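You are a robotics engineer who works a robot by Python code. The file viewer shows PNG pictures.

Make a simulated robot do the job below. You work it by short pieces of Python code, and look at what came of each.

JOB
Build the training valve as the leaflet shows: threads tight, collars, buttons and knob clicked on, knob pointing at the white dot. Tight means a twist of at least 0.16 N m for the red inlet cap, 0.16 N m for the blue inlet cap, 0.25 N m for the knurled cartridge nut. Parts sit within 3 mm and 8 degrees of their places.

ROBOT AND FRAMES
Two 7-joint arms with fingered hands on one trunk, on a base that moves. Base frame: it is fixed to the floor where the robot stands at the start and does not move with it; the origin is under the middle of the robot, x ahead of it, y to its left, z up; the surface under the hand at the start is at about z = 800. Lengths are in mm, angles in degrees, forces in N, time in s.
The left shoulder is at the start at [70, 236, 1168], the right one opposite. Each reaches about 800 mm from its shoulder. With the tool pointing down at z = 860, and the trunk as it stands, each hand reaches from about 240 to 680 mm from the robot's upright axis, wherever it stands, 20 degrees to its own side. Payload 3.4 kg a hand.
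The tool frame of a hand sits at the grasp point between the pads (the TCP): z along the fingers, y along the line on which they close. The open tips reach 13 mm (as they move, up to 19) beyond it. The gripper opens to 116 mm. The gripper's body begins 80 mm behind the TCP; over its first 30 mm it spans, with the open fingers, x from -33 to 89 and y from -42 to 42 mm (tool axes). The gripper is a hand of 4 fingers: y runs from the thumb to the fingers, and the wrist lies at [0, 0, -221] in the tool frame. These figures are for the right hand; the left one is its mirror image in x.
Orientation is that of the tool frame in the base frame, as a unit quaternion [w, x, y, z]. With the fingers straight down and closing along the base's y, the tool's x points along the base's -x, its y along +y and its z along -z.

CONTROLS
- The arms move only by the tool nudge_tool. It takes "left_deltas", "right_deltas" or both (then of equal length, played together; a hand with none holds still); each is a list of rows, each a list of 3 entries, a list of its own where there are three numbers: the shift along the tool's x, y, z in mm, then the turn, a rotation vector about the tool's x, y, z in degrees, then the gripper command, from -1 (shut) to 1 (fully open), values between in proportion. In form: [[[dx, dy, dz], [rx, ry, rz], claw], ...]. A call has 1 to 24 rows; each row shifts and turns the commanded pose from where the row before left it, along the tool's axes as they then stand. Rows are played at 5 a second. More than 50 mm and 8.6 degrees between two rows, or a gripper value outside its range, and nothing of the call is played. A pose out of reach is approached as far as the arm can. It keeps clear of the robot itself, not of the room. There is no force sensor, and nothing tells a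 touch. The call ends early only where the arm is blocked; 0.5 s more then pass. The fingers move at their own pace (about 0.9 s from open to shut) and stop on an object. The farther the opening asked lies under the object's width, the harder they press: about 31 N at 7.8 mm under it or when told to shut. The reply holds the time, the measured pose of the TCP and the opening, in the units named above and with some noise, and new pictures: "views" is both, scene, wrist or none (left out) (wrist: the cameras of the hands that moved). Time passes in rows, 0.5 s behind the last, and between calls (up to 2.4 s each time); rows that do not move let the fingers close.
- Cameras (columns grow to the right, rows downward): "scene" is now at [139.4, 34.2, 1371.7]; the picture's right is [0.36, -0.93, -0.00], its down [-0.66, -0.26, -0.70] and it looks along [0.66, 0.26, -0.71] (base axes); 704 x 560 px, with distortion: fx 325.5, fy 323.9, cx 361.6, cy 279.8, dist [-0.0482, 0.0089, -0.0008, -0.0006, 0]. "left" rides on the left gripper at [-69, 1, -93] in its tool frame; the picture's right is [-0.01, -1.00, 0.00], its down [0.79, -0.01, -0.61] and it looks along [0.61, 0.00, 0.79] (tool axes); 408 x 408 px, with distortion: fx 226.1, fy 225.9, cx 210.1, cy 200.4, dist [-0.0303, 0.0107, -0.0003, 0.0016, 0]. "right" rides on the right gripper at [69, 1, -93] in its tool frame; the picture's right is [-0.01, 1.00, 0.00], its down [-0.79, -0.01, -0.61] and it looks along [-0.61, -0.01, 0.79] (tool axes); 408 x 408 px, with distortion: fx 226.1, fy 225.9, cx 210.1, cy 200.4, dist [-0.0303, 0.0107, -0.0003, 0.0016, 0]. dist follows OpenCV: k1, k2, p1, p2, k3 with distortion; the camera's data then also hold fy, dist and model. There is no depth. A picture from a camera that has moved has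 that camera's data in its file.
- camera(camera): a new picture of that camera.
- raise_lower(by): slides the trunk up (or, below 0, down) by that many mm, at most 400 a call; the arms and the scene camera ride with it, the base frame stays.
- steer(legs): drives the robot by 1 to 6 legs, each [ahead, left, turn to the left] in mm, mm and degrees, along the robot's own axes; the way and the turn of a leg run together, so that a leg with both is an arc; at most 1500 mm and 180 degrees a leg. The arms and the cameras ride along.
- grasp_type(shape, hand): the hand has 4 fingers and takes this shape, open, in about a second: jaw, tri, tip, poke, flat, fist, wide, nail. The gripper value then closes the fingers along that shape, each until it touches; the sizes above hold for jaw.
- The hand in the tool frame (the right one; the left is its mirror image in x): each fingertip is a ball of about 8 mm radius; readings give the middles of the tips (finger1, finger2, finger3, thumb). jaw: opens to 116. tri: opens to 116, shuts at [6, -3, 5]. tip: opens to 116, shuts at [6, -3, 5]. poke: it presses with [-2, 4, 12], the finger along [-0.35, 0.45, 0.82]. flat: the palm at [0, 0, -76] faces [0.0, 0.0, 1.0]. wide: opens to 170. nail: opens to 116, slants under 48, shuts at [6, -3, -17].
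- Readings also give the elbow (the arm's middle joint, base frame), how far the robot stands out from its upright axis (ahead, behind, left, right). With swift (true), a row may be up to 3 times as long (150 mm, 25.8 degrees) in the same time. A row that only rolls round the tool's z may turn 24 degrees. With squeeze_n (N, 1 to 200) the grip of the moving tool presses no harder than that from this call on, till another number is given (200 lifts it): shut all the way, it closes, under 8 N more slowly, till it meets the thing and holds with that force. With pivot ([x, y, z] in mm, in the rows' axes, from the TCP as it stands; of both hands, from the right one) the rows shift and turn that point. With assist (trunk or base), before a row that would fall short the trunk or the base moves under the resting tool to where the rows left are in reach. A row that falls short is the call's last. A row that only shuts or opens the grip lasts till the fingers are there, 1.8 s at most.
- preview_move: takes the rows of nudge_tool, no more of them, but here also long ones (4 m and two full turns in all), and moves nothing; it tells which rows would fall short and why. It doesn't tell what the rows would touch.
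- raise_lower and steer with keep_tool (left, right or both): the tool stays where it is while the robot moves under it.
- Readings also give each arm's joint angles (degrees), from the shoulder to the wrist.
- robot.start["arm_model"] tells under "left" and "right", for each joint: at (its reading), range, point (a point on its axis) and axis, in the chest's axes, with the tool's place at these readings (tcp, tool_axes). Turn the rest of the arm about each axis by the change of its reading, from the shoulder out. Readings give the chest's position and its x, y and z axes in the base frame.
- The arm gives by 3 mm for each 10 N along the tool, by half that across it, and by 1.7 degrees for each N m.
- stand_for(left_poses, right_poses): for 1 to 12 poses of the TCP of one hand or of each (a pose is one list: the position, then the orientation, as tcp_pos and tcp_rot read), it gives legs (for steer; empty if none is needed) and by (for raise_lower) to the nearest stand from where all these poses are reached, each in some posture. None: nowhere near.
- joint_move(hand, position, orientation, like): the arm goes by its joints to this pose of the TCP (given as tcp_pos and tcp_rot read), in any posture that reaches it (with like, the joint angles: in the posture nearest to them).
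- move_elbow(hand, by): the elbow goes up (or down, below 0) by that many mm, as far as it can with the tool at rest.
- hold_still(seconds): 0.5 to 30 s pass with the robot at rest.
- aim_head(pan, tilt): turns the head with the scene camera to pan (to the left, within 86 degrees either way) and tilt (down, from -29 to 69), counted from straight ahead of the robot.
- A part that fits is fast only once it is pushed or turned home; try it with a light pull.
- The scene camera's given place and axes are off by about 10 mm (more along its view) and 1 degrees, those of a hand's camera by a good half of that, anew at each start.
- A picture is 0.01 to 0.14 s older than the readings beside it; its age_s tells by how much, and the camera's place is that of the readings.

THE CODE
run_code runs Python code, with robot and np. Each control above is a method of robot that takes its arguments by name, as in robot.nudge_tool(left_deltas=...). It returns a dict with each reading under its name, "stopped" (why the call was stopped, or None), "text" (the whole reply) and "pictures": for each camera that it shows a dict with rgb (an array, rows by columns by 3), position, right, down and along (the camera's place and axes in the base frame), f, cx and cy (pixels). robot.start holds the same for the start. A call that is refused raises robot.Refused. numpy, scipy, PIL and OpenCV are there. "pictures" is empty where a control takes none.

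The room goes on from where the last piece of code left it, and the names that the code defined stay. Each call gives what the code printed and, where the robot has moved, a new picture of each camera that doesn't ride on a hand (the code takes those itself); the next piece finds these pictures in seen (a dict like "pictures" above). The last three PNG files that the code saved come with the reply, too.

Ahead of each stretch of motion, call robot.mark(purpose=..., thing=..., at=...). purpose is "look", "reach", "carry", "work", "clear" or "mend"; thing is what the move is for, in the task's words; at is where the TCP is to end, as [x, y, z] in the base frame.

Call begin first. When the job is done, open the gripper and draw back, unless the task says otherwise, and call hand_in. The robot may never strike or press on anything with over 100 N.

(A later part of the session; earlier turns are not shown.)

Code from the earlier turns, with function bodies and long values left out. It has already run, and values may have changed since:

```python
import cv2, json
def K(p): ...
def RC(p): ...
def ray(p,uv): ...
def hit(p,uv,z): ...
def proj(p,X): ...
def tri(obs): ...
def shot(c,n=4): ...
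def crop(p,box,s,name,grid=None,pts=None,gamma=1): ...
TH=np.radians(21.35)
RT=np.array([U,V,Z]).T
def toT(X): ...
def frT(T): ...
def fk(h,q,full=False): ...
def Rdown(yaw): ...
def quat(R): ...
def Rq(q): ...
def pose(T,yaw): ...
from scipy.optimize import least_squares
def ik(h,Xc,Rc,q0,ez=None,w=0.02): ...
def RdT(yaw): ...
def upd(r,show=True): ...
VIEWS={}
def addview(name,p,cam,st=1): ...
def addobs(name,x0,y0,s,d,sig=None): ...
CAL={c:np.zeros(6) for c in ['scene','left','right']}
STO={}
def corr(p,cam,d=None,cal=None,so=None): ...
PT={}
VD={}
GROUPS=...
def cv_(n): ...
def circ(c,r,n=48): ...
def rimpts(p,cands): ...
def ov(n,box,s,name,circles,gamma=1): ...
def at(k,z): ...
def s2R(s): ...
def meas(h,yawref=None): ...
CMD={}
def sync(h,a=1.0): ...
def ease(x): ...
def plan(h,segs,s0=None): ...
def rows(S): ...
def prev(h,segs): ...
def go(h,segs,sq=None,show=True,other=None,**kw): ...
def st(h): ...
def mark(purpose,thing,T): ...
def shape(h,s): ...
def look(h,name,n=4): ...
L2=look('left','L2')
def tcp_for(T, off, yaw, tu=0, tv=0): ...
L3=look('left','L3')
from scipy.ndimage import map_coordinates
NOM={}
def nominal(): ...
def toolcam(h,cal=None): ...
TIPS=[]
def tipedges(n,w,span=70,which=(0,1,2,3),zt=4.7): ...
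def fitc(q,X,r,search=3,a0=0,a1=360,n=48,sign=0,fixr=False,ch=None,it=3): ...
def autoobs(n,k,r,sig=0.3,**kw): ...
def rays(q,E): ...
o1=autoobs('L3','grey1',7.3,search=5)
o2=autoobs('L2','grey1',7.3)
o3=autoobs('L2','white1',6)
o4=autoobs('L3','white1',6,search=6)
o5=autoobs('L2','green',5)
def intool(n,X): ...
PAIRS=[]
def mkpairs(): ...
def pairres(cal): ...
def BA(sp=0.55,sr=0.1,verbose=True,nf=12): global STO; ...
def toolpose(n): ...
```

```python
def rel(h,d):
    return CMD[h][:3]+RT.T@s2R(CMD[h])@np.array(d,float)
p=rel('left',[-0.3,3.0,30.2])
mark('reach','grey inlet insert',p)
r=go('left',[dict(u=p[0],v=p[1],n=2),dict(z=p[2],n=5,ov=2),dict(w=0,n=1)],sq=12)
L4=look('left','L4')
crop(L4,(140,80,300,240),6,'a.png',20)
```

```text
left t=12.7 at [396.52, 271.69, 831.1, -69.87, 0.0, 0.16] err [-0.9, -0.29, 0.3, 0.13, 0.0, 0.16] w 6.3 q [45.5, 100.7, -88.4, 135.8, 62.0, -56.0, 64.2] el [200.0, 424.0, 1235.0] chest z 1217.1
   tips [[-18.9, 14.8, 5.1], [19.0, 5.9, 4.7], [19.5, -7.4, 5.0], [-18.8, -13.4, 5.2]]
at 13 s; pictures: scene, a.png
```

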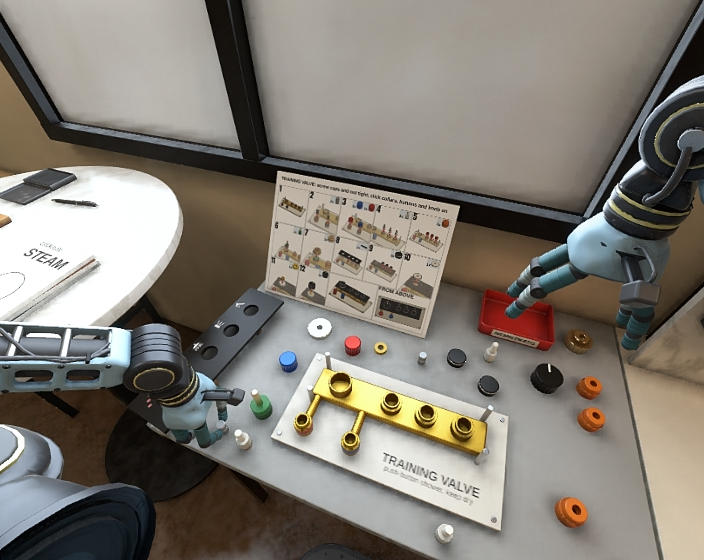

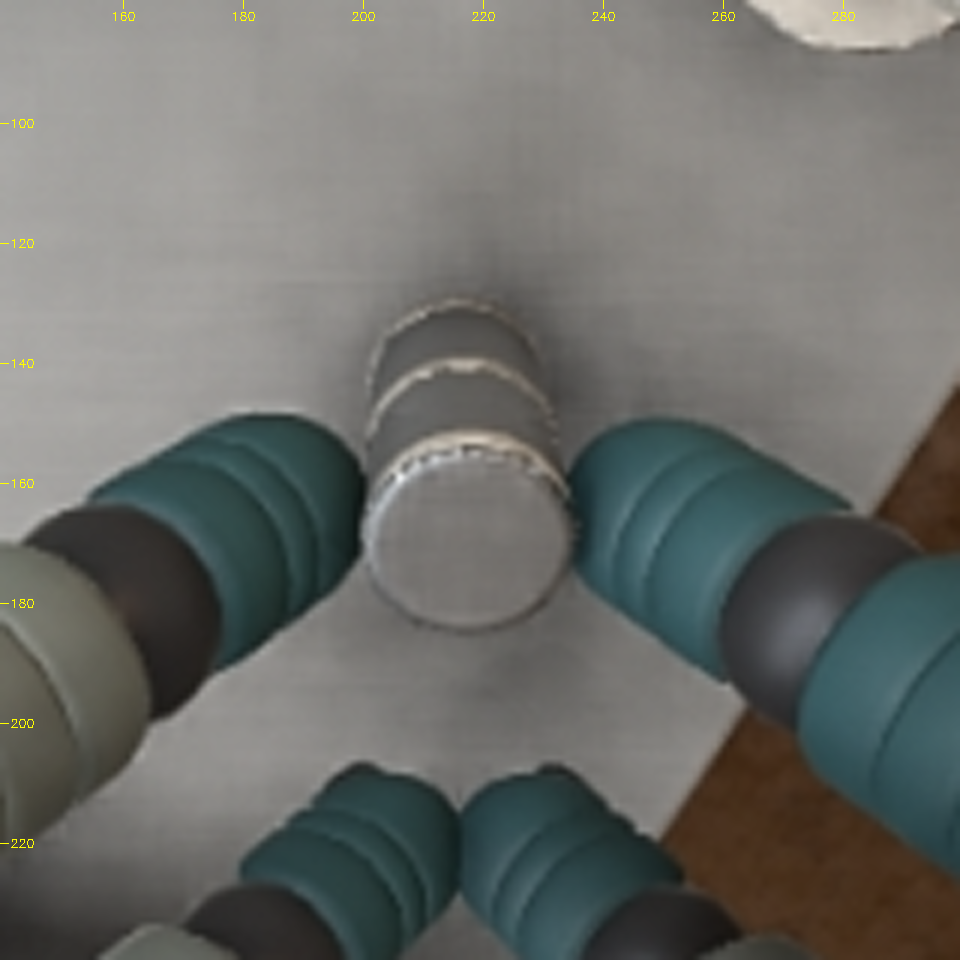

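```python
def heldfit(n,Xt,r,**kw):
    # fit a circle that is level in the tool frame; Xt in tool frame
    h=VIEWS[n]['cam'];t=toolcam(h);q=dict(VIEWS[n]['p']);F=np.diag([-1.,1,-1])
    q['position']=F@t['position'];q['right'],q['down'],q['along']=(F@RC(t)).T
    o=fitc(q,F@np.array(Xt,float),r,**kw);o['t']=F@o['c'];return o
o=heldfit('L4',[-19,0,-1.3],8.3);print(o['t'],o['r'],o['res'])
T=toT(PT['inR'])
p=tcp_for([T[0],T[1],T[2]+12],[-19,0,28.7],-35);print(p)
mark('carry','grey inlet insert',p)
sg=[dict(z=903,n=6),dict(u=p[0],n=7,ov=4),dict(v=p[1],yaw=-35,n=9,ov=5),dict(z=p[2],n=3,ov=3)]
for s in plan('left',sg): print(s)
prev('left',sg)
```

```text
[-20.3   0.2  -1.3] 8.126040213135473 0.11291178602009647
[443.2 128.4 889.6]
[397.4 272.  830.8 -70.    0.    0.    0. ]
[397.4 272.  835.6 -70.    0.    0.    0. ]
[397.4 272.  848.8 -70.    0.    0.    0. ]
[399.7 272.  866.9 -70.    0.    0.    0. ]
[406.  272.  884.9 -70.    0.    0.    0. ]
[415.2 267.6 898.2 -68.9   0.    0.    0. ]
[425.4 255.2 903.  -65.9   0.    0.    0. ]
[434.6 236.1 903.  -61.2   0.    0.    0. ]
[440.9 212.6 903.  -55.5   0.    0.    0. ]
[443.2 187.7 903.  -49.5   0.    0.    0. ]
[443.2 164.3 903.  -43.8   0.    0.    0. ]
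[443.2 145.2 899.6 -39.1   0.    0.    0. ]
[443.2 132.7 892.9 -36.1   0.    0.    0. ]
[443.2 128.4 889.6 -35.    0.    0.    0. ]
13 rows; max 25.0 6.1
every row is in reach
left fingertips at the last pose, as now bent (base frame): [[388.0, 290.0, 884.0], [349.0, 290.0, 884.0], [346.0, 278.0, 884.0], [381.0, 262.0, 884.0]]
at 13 s; pictures: scene
```

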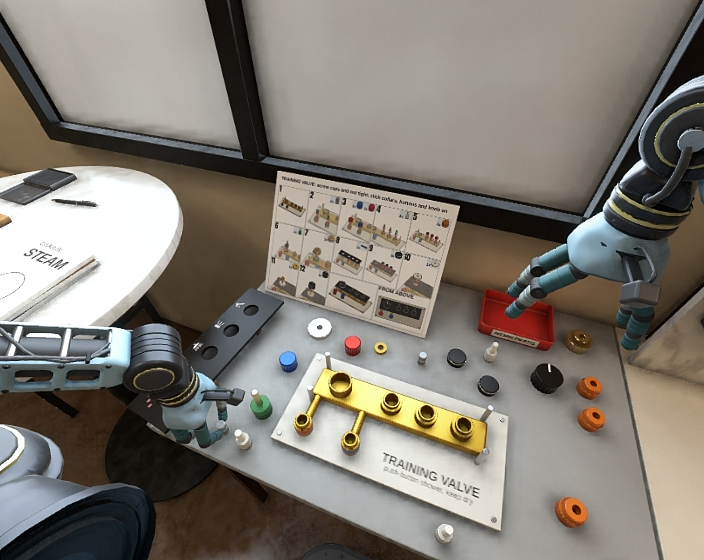

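```python
sg=[dict(z=917,n=7),dict(u=p[0],n=7,ov=5),dict(v=p[1],yaw=-35,n=9,ov=4),dict(z=p[2],n=4,ov=3)]
r=go('left',sg)
L5=look('left','L5')
pts=np.concatenate([proj(cv_('L5'),circ(PT['inR'],rr)) for rr in (8.5,11.5)]+[proj(cv_('L5'),[PT[k] for k in ['inB','pFL','sFL','bFL','big','white1','green']])])
crop(L5,(0,0,408,408),3,'a.png',20,pts=pts);crop(L5,(165,85,275,205),9,'b.png',10,pts=pts)
```

```text
left t=16.4 at [443.16, 126.76, 889.4, -35.02, -0.05, -0.1] err [-0.01, -1.6, -0.19, -0.02, -0.05, -0.1] w 7.1 q [54.3, 72.1, -79.1, 141.3, 65.1, -84.0, 124.7] el [311.0, 399.0, 1156.0] chest z 1216.7
   tips [[-19.0, 13.7, 4.2], [19.0, 4.9, 4.5], [18.9, -6.4, 3.8], [-19.2, -11.3, 4.4]]
at 16 s; pictures: scene, a.png, b.png
```

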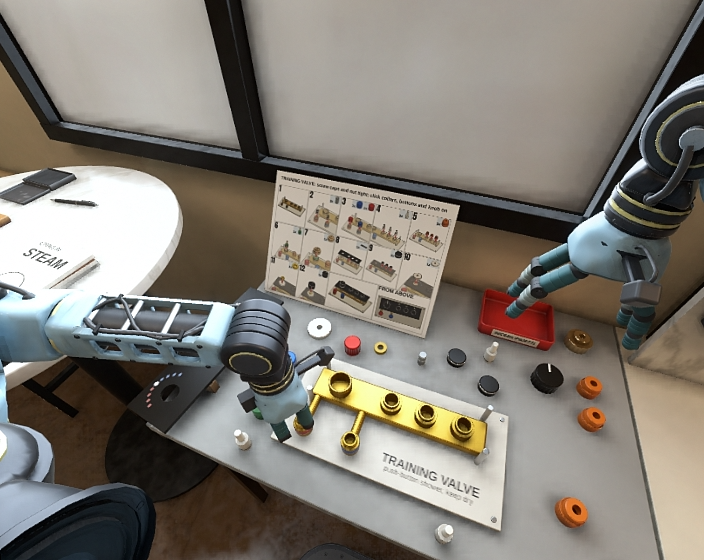

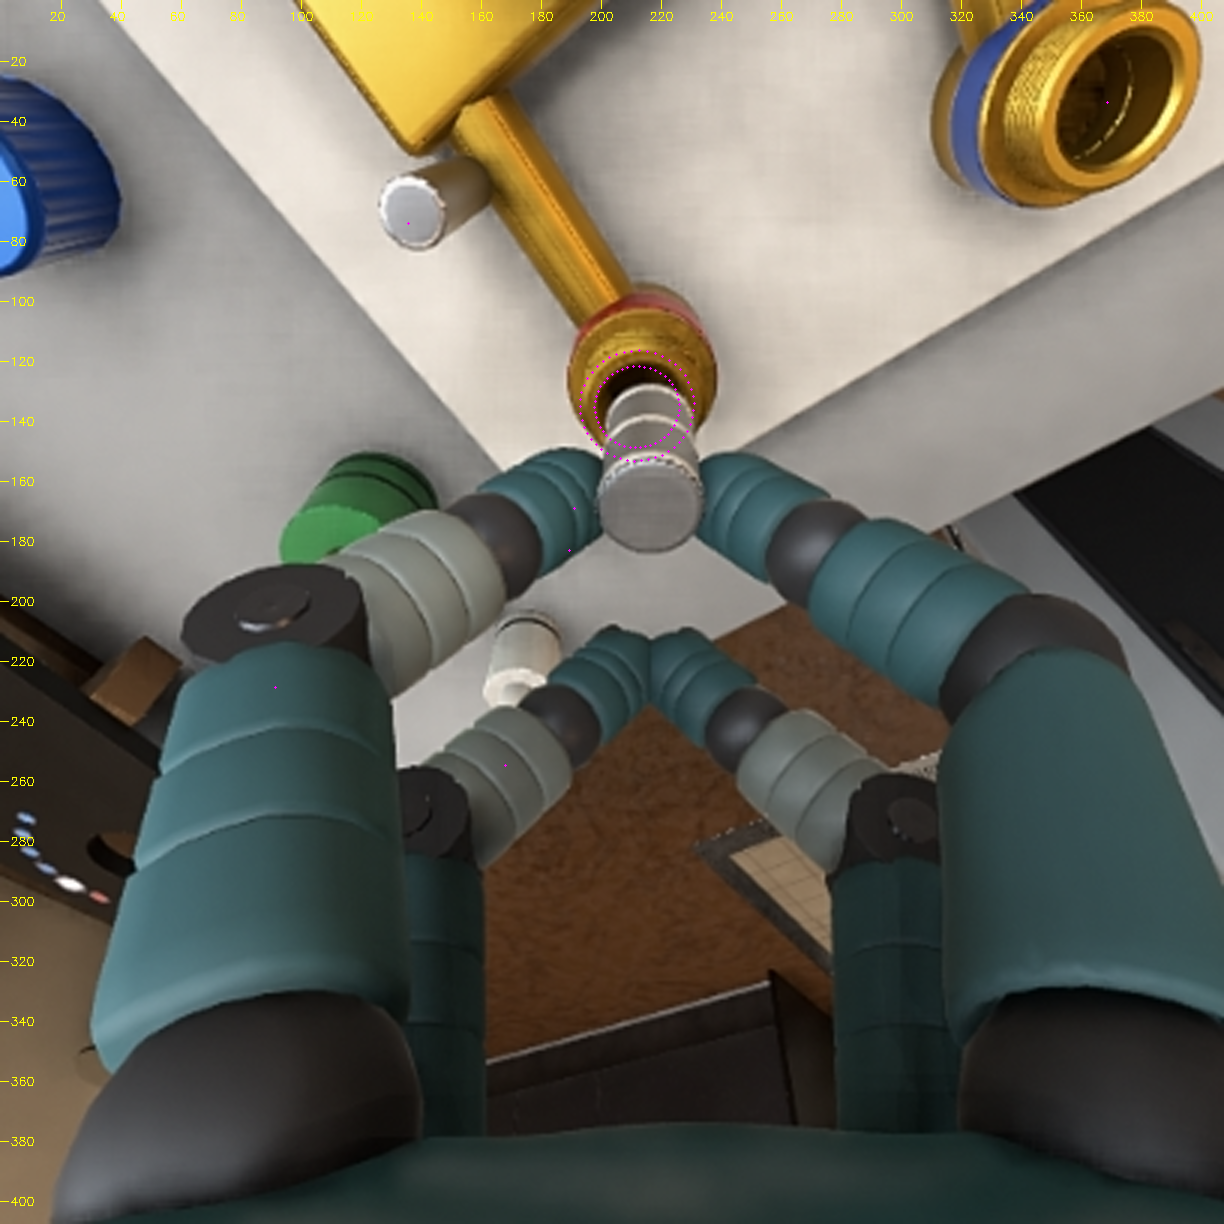

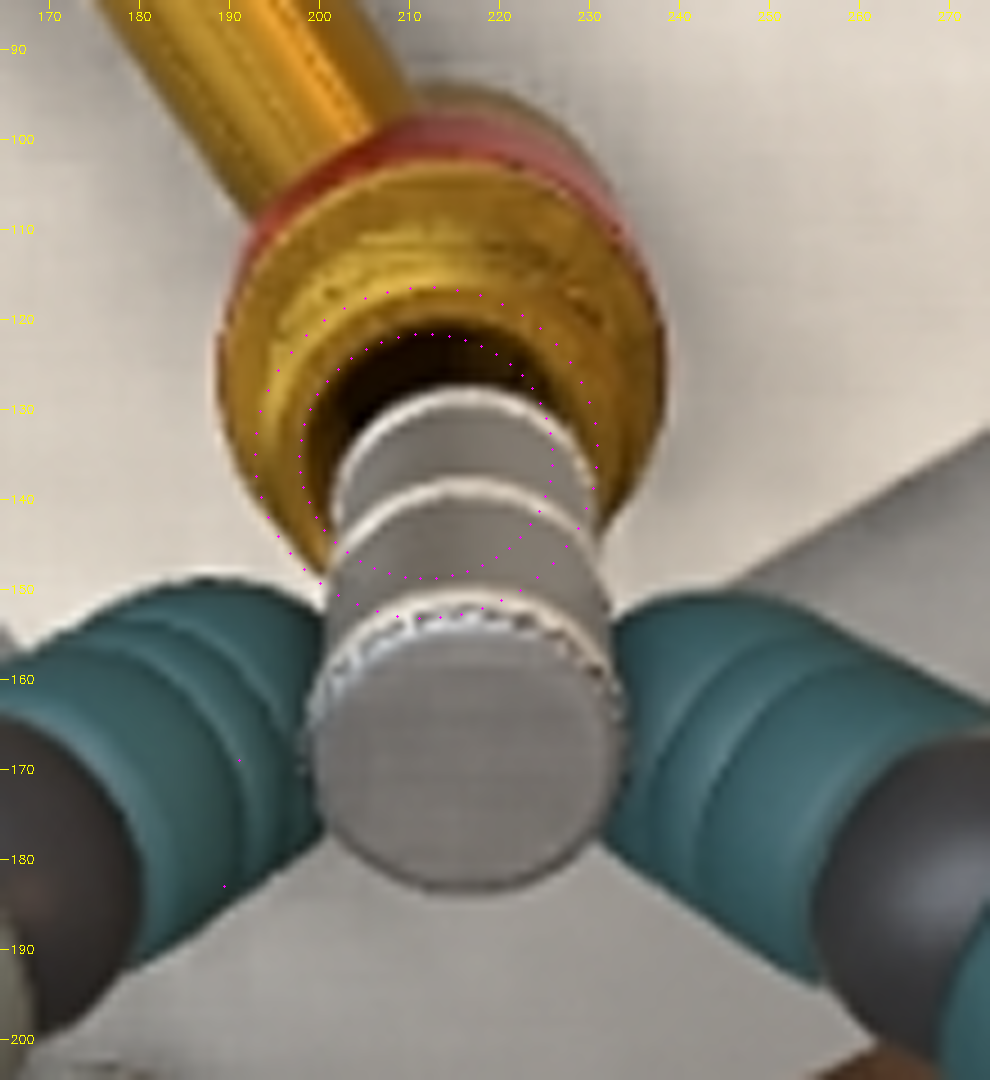

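```python
o1=autoobs('L5','inB',8.8,search=4,sign=1);o2=autoobs('L5','pFL',4.6,search=4)
# arc of the bore on the camera's side: table angle -35 is toward the camera
o3=autoobs('L5','inR',o1['r'],search=2.5,sign=1,a0=-35-45,a1=-35+115,fixr=True)
BA()
print({k:toT(PT[k]) for k in ['inR','inB','pFL']})
ot=heldfit('L5',[-21,0.5,-1.3],8.2,search=2);print('top',ot['t'],ot['r'],ot['res'])
ob0=heldfit('L4',[-20.3,0.2,28.2],8.0,search=2,a0=-21-80,a1=-21+80,fixr=True);print('bottom L4',ob0['t'],ob0['res'])
ob=heldfit('L5',[-21.3,0.5,28.2],8.0,search=2,a0=-21-80,a1=-21+80,fixr=True);print('bottom',ob['t'],ob['res'])
print('bore',intool('L5',PT['inR']),toolpose('L5')[0])
crop(L5,(165,85,275,205),9,'b.png',10,pts=np.r_[o3['E'],ot['E'],ob['E']]);crop(L5,(100,0,408,100),5,'a.png',10,pts=np.r_[o1['E'],o2['E']])
```

```text
L5 inB T [458.31, 26.57, 848.88] r 8.68 res 0.11 was [458.9  27.3 848.9]
L5 pFL T [508.11, 124.03, 868.98] r 4.83 res 0.09 was [507.8 125.5 869. ]
L5 inR T [458.9, 116.37, 848.89] r 8.68 res 0.20 was [458.7 117.5 848.9]
L2 rms 0.13 vd [-0.38, 0.44, 0.14, 0.05, 0.05, 0.01] {}
L3 rms 0.14 vd [0.17, -0.36, -0.21, -0.04, -0.04, -0.03] {}
L5 rms 0.08 vd [-0.19, 0.49, 0.14, 0.04, 0.0, 0.07] {}
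scene [0.37, 4.56, 1.35, 0.27, 0.64, -0.1] sd [1.82, 1.63, 1.07, 0.16, 0.16, 0.12]
left [-3.57, -1.99, -1.58, 0.2, 0.54, -0.22] sd [0.42, 0.42, 0.79, 0.16, 0.15, 0.13]
right [1.96, 0.41, 3.15, -0.2, 0.02, 0.06] sd [0.56, 0.47, 0.72, 0.19, 0.18, 0.1]
{0: array([-0.3, -0.4, -0. ])}
{'inR': array([459. , 117.2, 848.7]), 'inB': array([458.6,  27.1, 848.7]), 'pFL': array([508.3, 125.1, 868.5])}
top [-20.5   0.6  -1.3] 8.552939508043531 0.1575668469377104
bottom L4 [-18.6   0.1  28.2] 0.07196257673855369
bottom [-20.5   0.1  28.2] 0.05768793747873603
bore [-19.3   1.4  42. ] [442.2 127.1 890.6]
at 16 s; pictures: b.png, a.png
```

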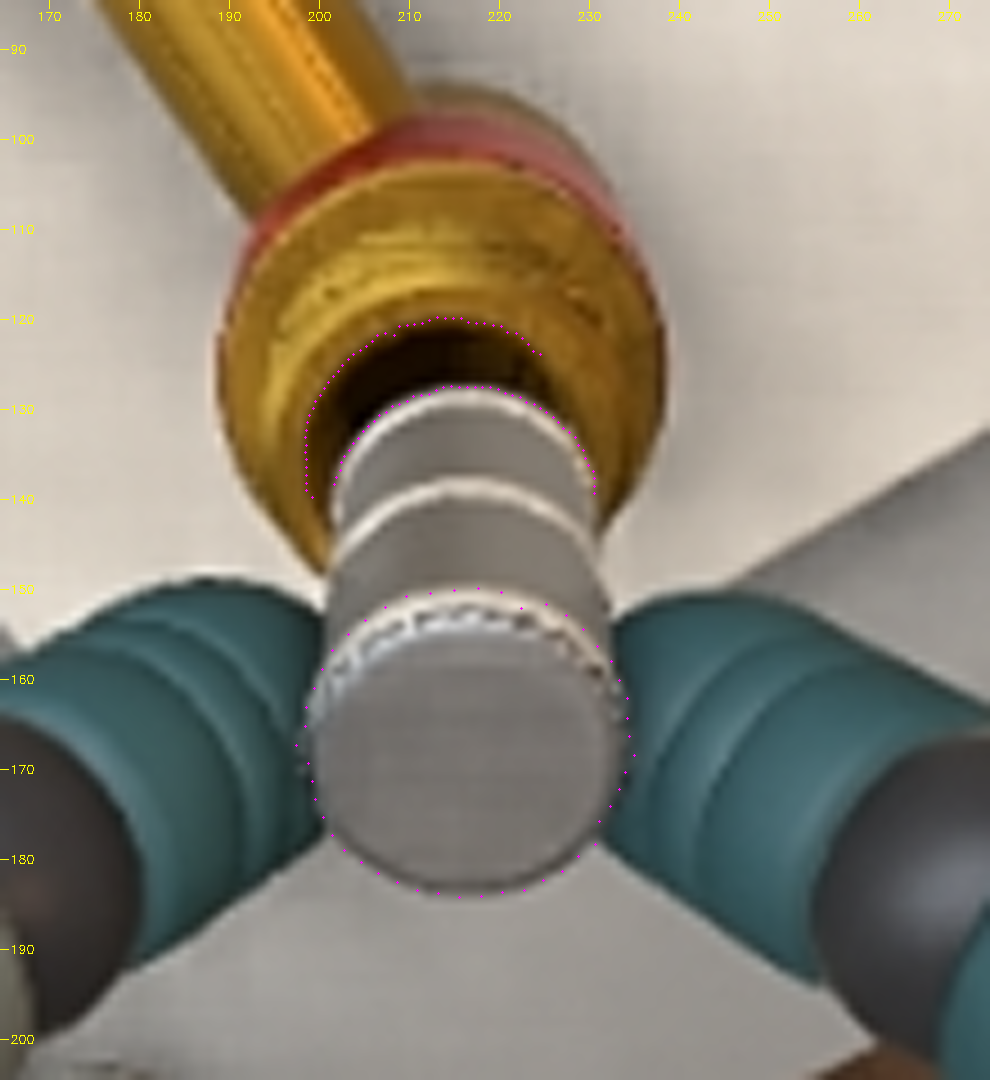

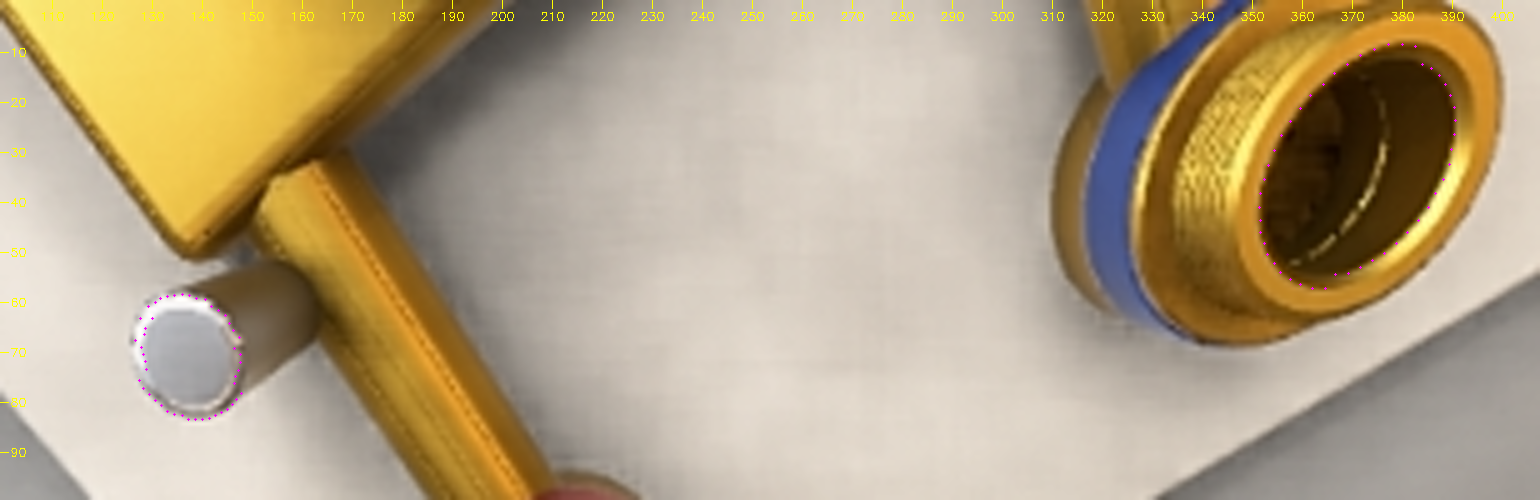

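```python
p=rel('left',[1.7,1.2,18.0])
mark('carry','grey inlet insert',p)
r=go('left',[dict(u=p[0],v=p[1],n=2),dict(z=p[2],n=5,ov=2)])
L6=look('left','L6')
crop(L6,(165,85,275,205),9,'b.png',10)
ot=heldfit('L6',[-21,0.5,-1.3],8.2,search=2);print('top',ot['t'],ot['r'],ot['res']);print('bore',intool('L6',PT['inR']))
```

```text
left t=17.8 at [441.73, 131.08, 872.1, -35.02, -0.16, -0.05] err [-0.73, 0.76, 0.51, -0.02, -0.16, -0.05] w 6.8 q [52.1, 71.7, -80.6, 139.6, 61.9, -81.7, 124.1] el [310.0, 399.0, 1154.0] chest z 1216.7
   tips [[-19.0, 13.7, 4.2], [19.0, 4.9, 4.5], [18.9, -6.4, 3.8], [-19.1, -13.0, 4.0]]
top [-20.6  -0.   -1.3] 8.573850970043818 0.12476205808945198
bore [-20.9   0.1  23.4]
at 18 s; pictures: scene, b.png
```

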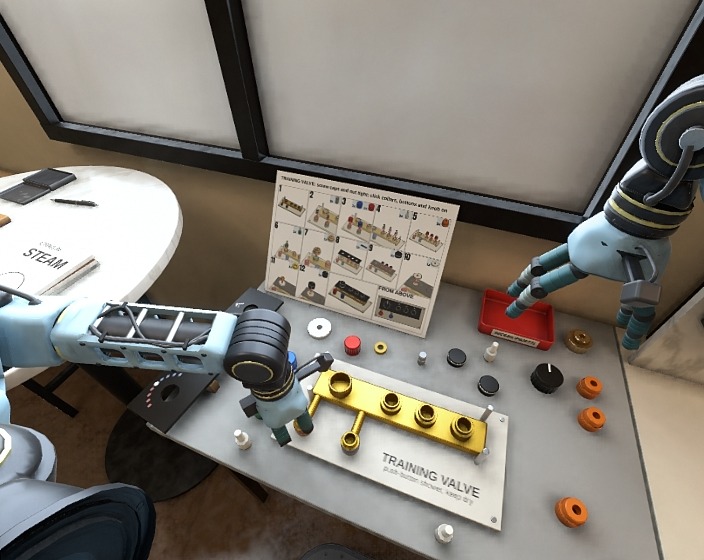

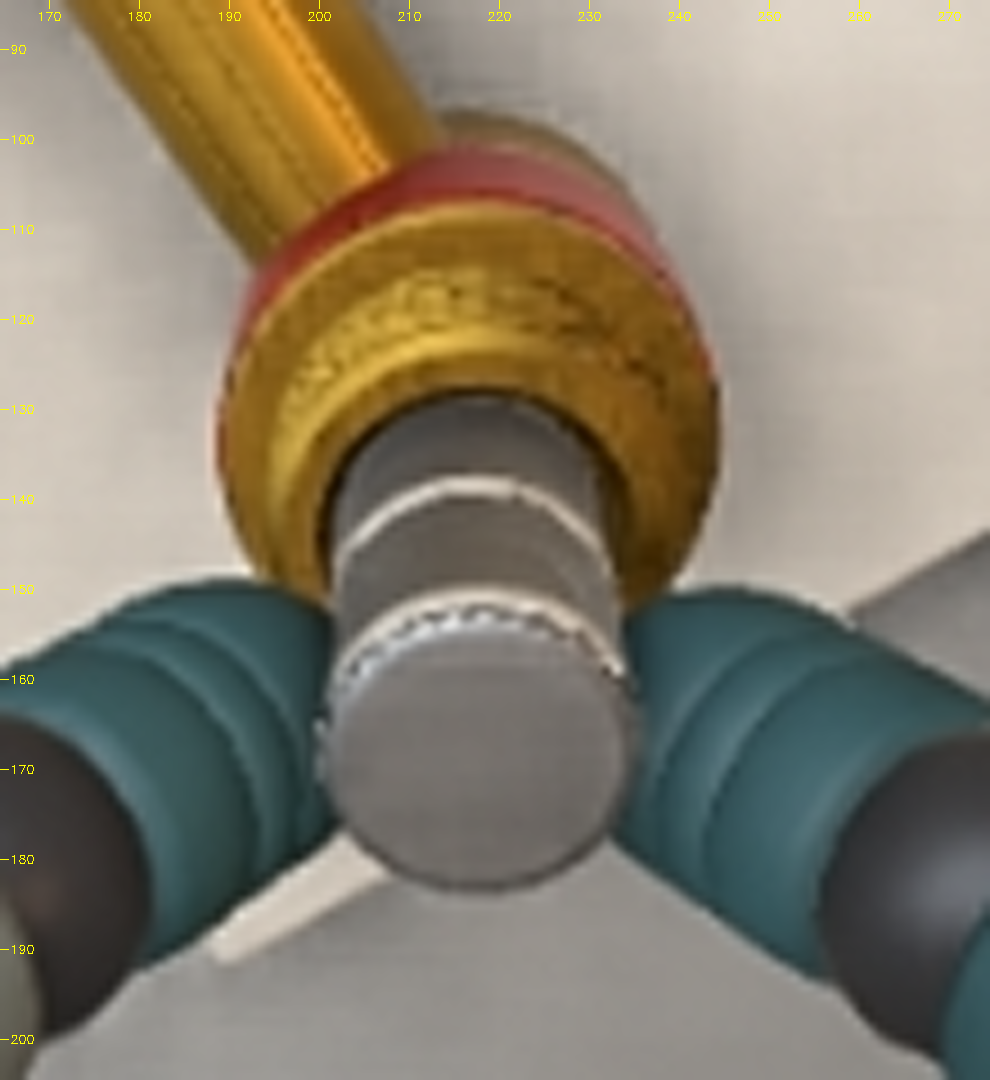

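```python
p=rel('left',[0,0,9.0]);mark('carry','grey inlet insert',p)
r=go('left',[dict(p=p,n=3),dict(w=30,n=1),dict(n=1)],show=False)
p=rel('left',[0,0,-30]);mark('clear','grey inlet insert',p)
r=go('left',[dict(p=p,w=40,n=4)])
L7=look('left','L7')
crop(L7,(165,85,275,205),9,'b.png',10)
```

```text
left t=21.0 at [441.2, 128.6, 891.9, -35.02, -0.05, -0.1] err [-1.27, -1.71, -0.69, -0.02, -0.05, -0.1] w 39.5 q [53.8, 72.6, -78.1, 141.6, 65.5, -84.2, 124.3] el [308.0, 402.0, 1156.0] chest z 1216.7
   tips [[-18.2, 27.7, 5.0], [19.2, 28.3, 5.3], [19.9, -27.9, 6.0], [-19.0, -27.9, 4.9]]
at 21 s; pictures: scene, b.png
```

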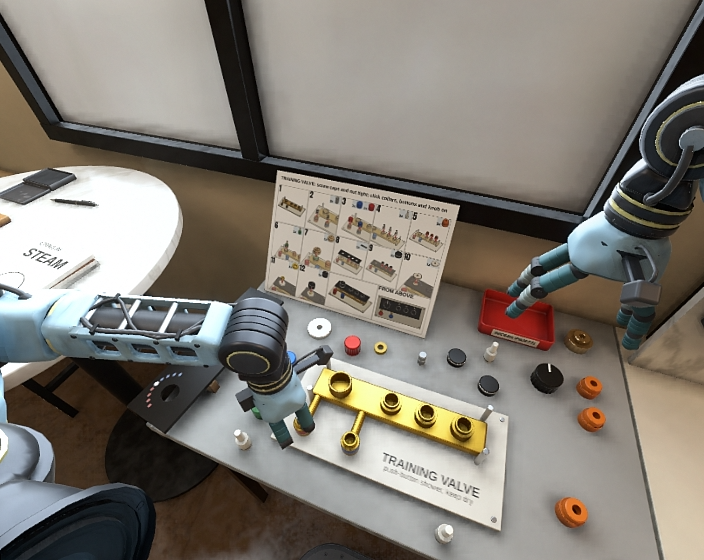

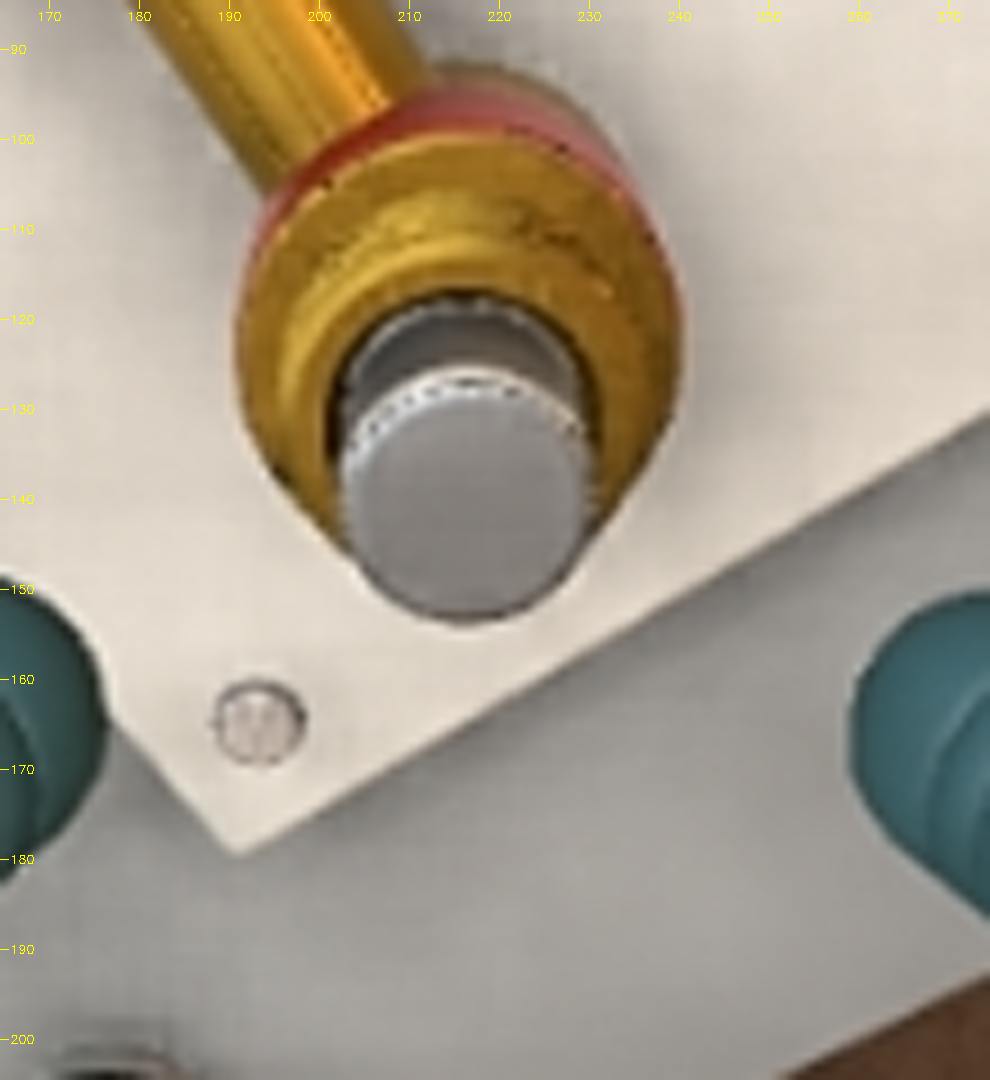

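```python
addobs('L7',165,85,9,dict(sFL=(260,722),bFL=(238,855)))
o1=autoobs('L7','inB',8.7,search=3,sign=1);o2=autoobs('L7','pFL',4.8,search=3)
o3=autoobs('L7','inR',8.7,search=2,sign=1,a0=-35-85,a1=-35+85,fixr=True)
BA()
def zon(n,uv,X):
    q=cv_(n);s=least_squares(lambda z:proj(q,[X[0],X[1],z[0]])[0]-uv,[X[2]]);return s.x[0],s.fun
print(zon('L7',np.array([216.3,139.4]),PT['inR']),toT(PT['inR']))
pts=np.concatenate([proj(cv_('L7'),circ(at('inB',z),8.8,60)) for z in (848.7,838.7,828.7,818.7)])
crop(L7,(320,0,408,75),12,'a.png',10,pts=pts,gamma=.5)
```

```text
L7 inB T [457.8, 26.34, 848.73] r 8.71 res 0.10 was [458.6  27.1 848.7]
L7 pFL T [507.6, 124.23, 868.52] r 4.86 res 0.11 was [508.3 125.1 868.5]
L7 inR T [458.28, 115.84, 848.7] r 8.70 res 0.22 was [459.  117.2 848.7]
L3 rms 0.14 vd [0.08, -0.47, -0.22, -0.04, -0.03, -0.03] {}
L5 rms 0.13 vd [-0.3, 0.19, 0.04, 0.02, 0.01, 0.06] {}
L7 rms 0.18 vd [0.23, 0.67, 0.14, 0.05, 0.0, 0.02] {}
scene [0.31, 4.45, 1.29, 0.25, 0.65, -0.09] sd [1.81, 1.63, 1.07, 0.16, 0.16, 0.12]
left [-3.87, -1.91, -1.59, 0.21, 0.55, -0.2] sd [0.42, 0.42, 0.78, 0.15, 0.14, 0.12]
right [2.01, 0.44, 3.12, -0.18, -0.0, 0.06] sd [0.56, 0.47, 0.72, 0.19, 0.18, 0.1]
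{0: array([-0.4, -0.4, -0. ])}
(np.float64(862.3307736380658), array([-0.3,  0. ])) [458.9 117.  848.7]
at 21 s; pictures: a.png
```

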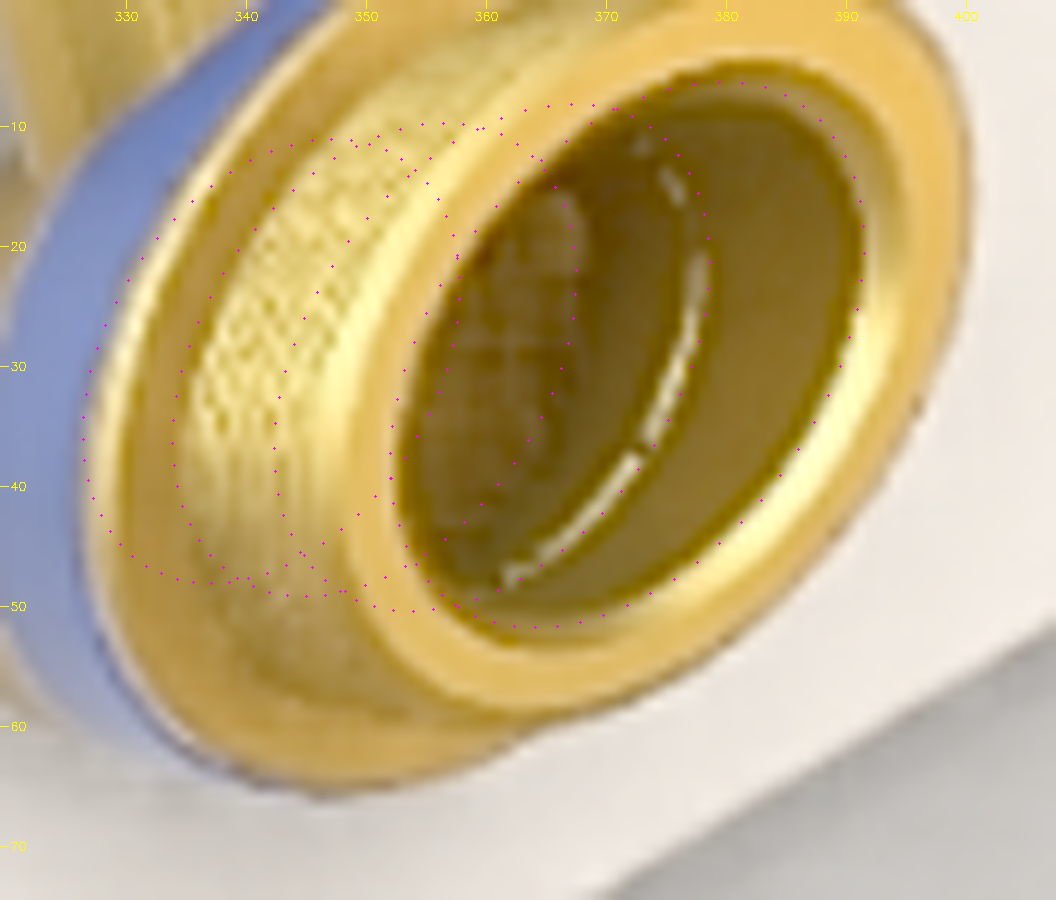

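```python
def onx(h,uv,x):
    t=toolcam(h);d=rays(t,[uv])[0];return t['position']+d*(x-t['position'][0])/d[0]
for nm,uv,x in [('DIP f1',(493/3,538/3),-19),('PIP f1',(280/3,650/3),-19),('DIP th',(812/3,548/3),-19),('PIP th',(1035/3,665/3),-19),('DIP f2',(561/3,723/3),19),('PIP f2',(415/3,830/3),19),('DIP f3',(742/3,728/3),19),('PIP f3',(890/3,835/3),19)]:
    print(nm,onx('left',uv,x))
# lower outline of the far fingers
for uv in [(612,628),(565,672),(520,708),(470,718),(425,765)]: print(onx('left',np.array(uv)/3,19))
crop(L5,(60,140,380,320),4,'a.png',10,gamma=.7,pts=proj(toolcam('left'),[(x,y,z) for x in (-19,19) for y in range(-60,61,10) for z in range(-40,11,10)]))
```

```text
DIP f1 [-19.  23.  -9.]
PIP f1 [-19.   43.5 -33.3]
DIP th [-19.  -22.  -10.7]
PIP th [-19.  -42.2 -34.8]
DIP f2 [19.  15.1 -9.1]
PIP f2 [ 19.   35.5 -31. ]
DIP f3 [ 19.  -16.7 -10. ]
PIP f3 [ 19.  -36.2 -31.4]
[19.   6.5 17.3]
[19.  15.3  3.9]
[19.  22.7 -5.6]
[19.  31.3 -8.1]
[ 19.   36.8 -18.7]
at 21 s; pictures: a.png
```

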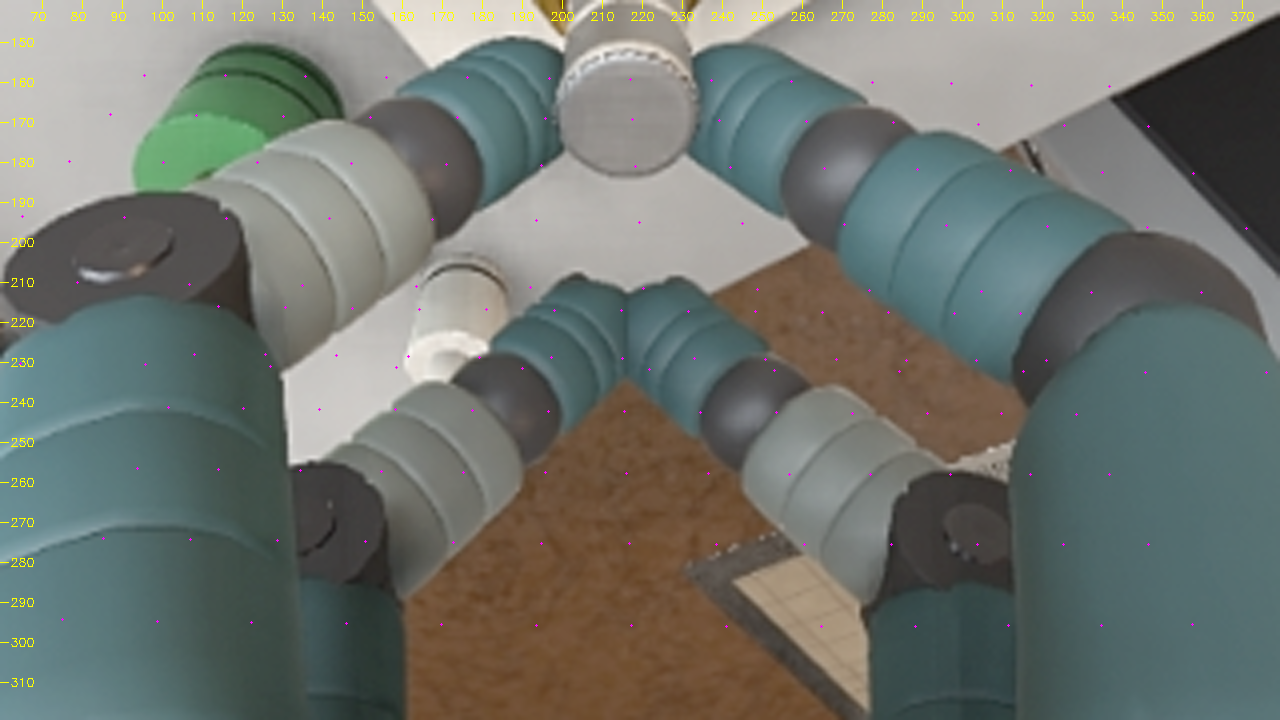

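```python
sync('right',0.5)
g=toT(PT['grey2']);pr=tcp_for([g[0],g[1],860],[19,0,5],135);print(pr)
b=toT(PT['blue'])
sr=[dict(p=pr,tu=0,tv=0,yaw=0,w=28,n=18),dict(yaw=135,n=26,ov=18)]
sr=[dict(u=pr[0],v=pr[1],tu=0,tv=0,w=28,n=18),dict(z=pr[2],n=20,ov=18),dict(yaw=135,n=20,ov=20,lin=True)]
sl=[dict(z=915,n=4),dict(u=b[0],v=b[1],yaw=-15,w=56,n=9,ov=2),dict(z=872,n=5,ov=3)]
prev('right',sr);prev('left',sl)
```

```text
[659.4 -35.7 865. ]
20 rows; max 25.2 6.8
every row is in reach
right fingertips at the last pose, as now bent (base frame): [[618.0, 138.0, 860.0], [583.0, 154.0, 860.0], [636.0, 274.0, 861.0], [671.0, 259.0, 861.0]]
13 rows; max 25.8 3.5
every row is in reach
left fingertips at the last pose, as now bent (base frame): [[467.0, 432.0, 867.0], [430.0, 428.0, 867.0], [436.0, 372.0, 867.0], [474.0, 376.0, 867.0]]
at 21 s; pictures: scene
```

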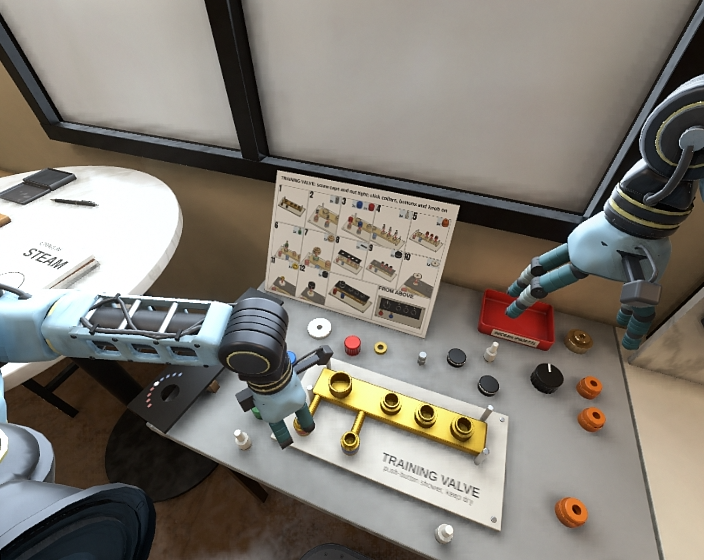

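```python
mark('reach','second grey inlet insert',pr)
r=go('right',sr,other=sl)
R2=look('right','R2');L8=look('left','L8')
def allp(n): 
    q=cv_(n);X=np.array(list(PT.values()));ok=((X-q['position'])@q['along'])>0.55*np.linalg.norm(X-q['position'],axis=1);return proj(q,X[ok])
crop(R2,(0,0,408,408),3,'a.png',20,pts=allp('R2'));crop(L8,(0,0,408,408),3,'b.png',20,pts=allp('L8'))
```

```text
right t=26.2 at [660.18, -36.34, 864.9, 134.75, -0.16, -0.03] err [0.76, -0.65, -0.1, -0.25, -0.16, -0.03] w 28.9 q [76.4, -4.4, -94.8, 53.0, -99.0, 78.9, 13.8] el [478.0, -275.0, 1153.0] chest z 1216.3
   tips [[19.8, 21.5, 4.5], [-18.8, 22.1, 4.3], [-18.6, -22.1, 4.3], [18.4, -21.8, 4.2]]
left t=26.2 at [567.8, 211.6, 871.9, -15.16, 0.4, 0.11] err [0.43, 0.95, -0.1, -0.16, 0.4, 0.11] w 55.1 q [56.0, 68.2, -73.0, 111.5, 72.8, -80.9, 117.9] el [331.0, 391.0, 1152.0] chest z 1216.3
   tips [[-18.2, 34.5, 5.7], [19.5, 34.9, 5.8], [20.1, -35.7, 4.8], [-19.2, -35.9, 5.1]]
at 26 s; pictures: scene, a.png, b.png
```

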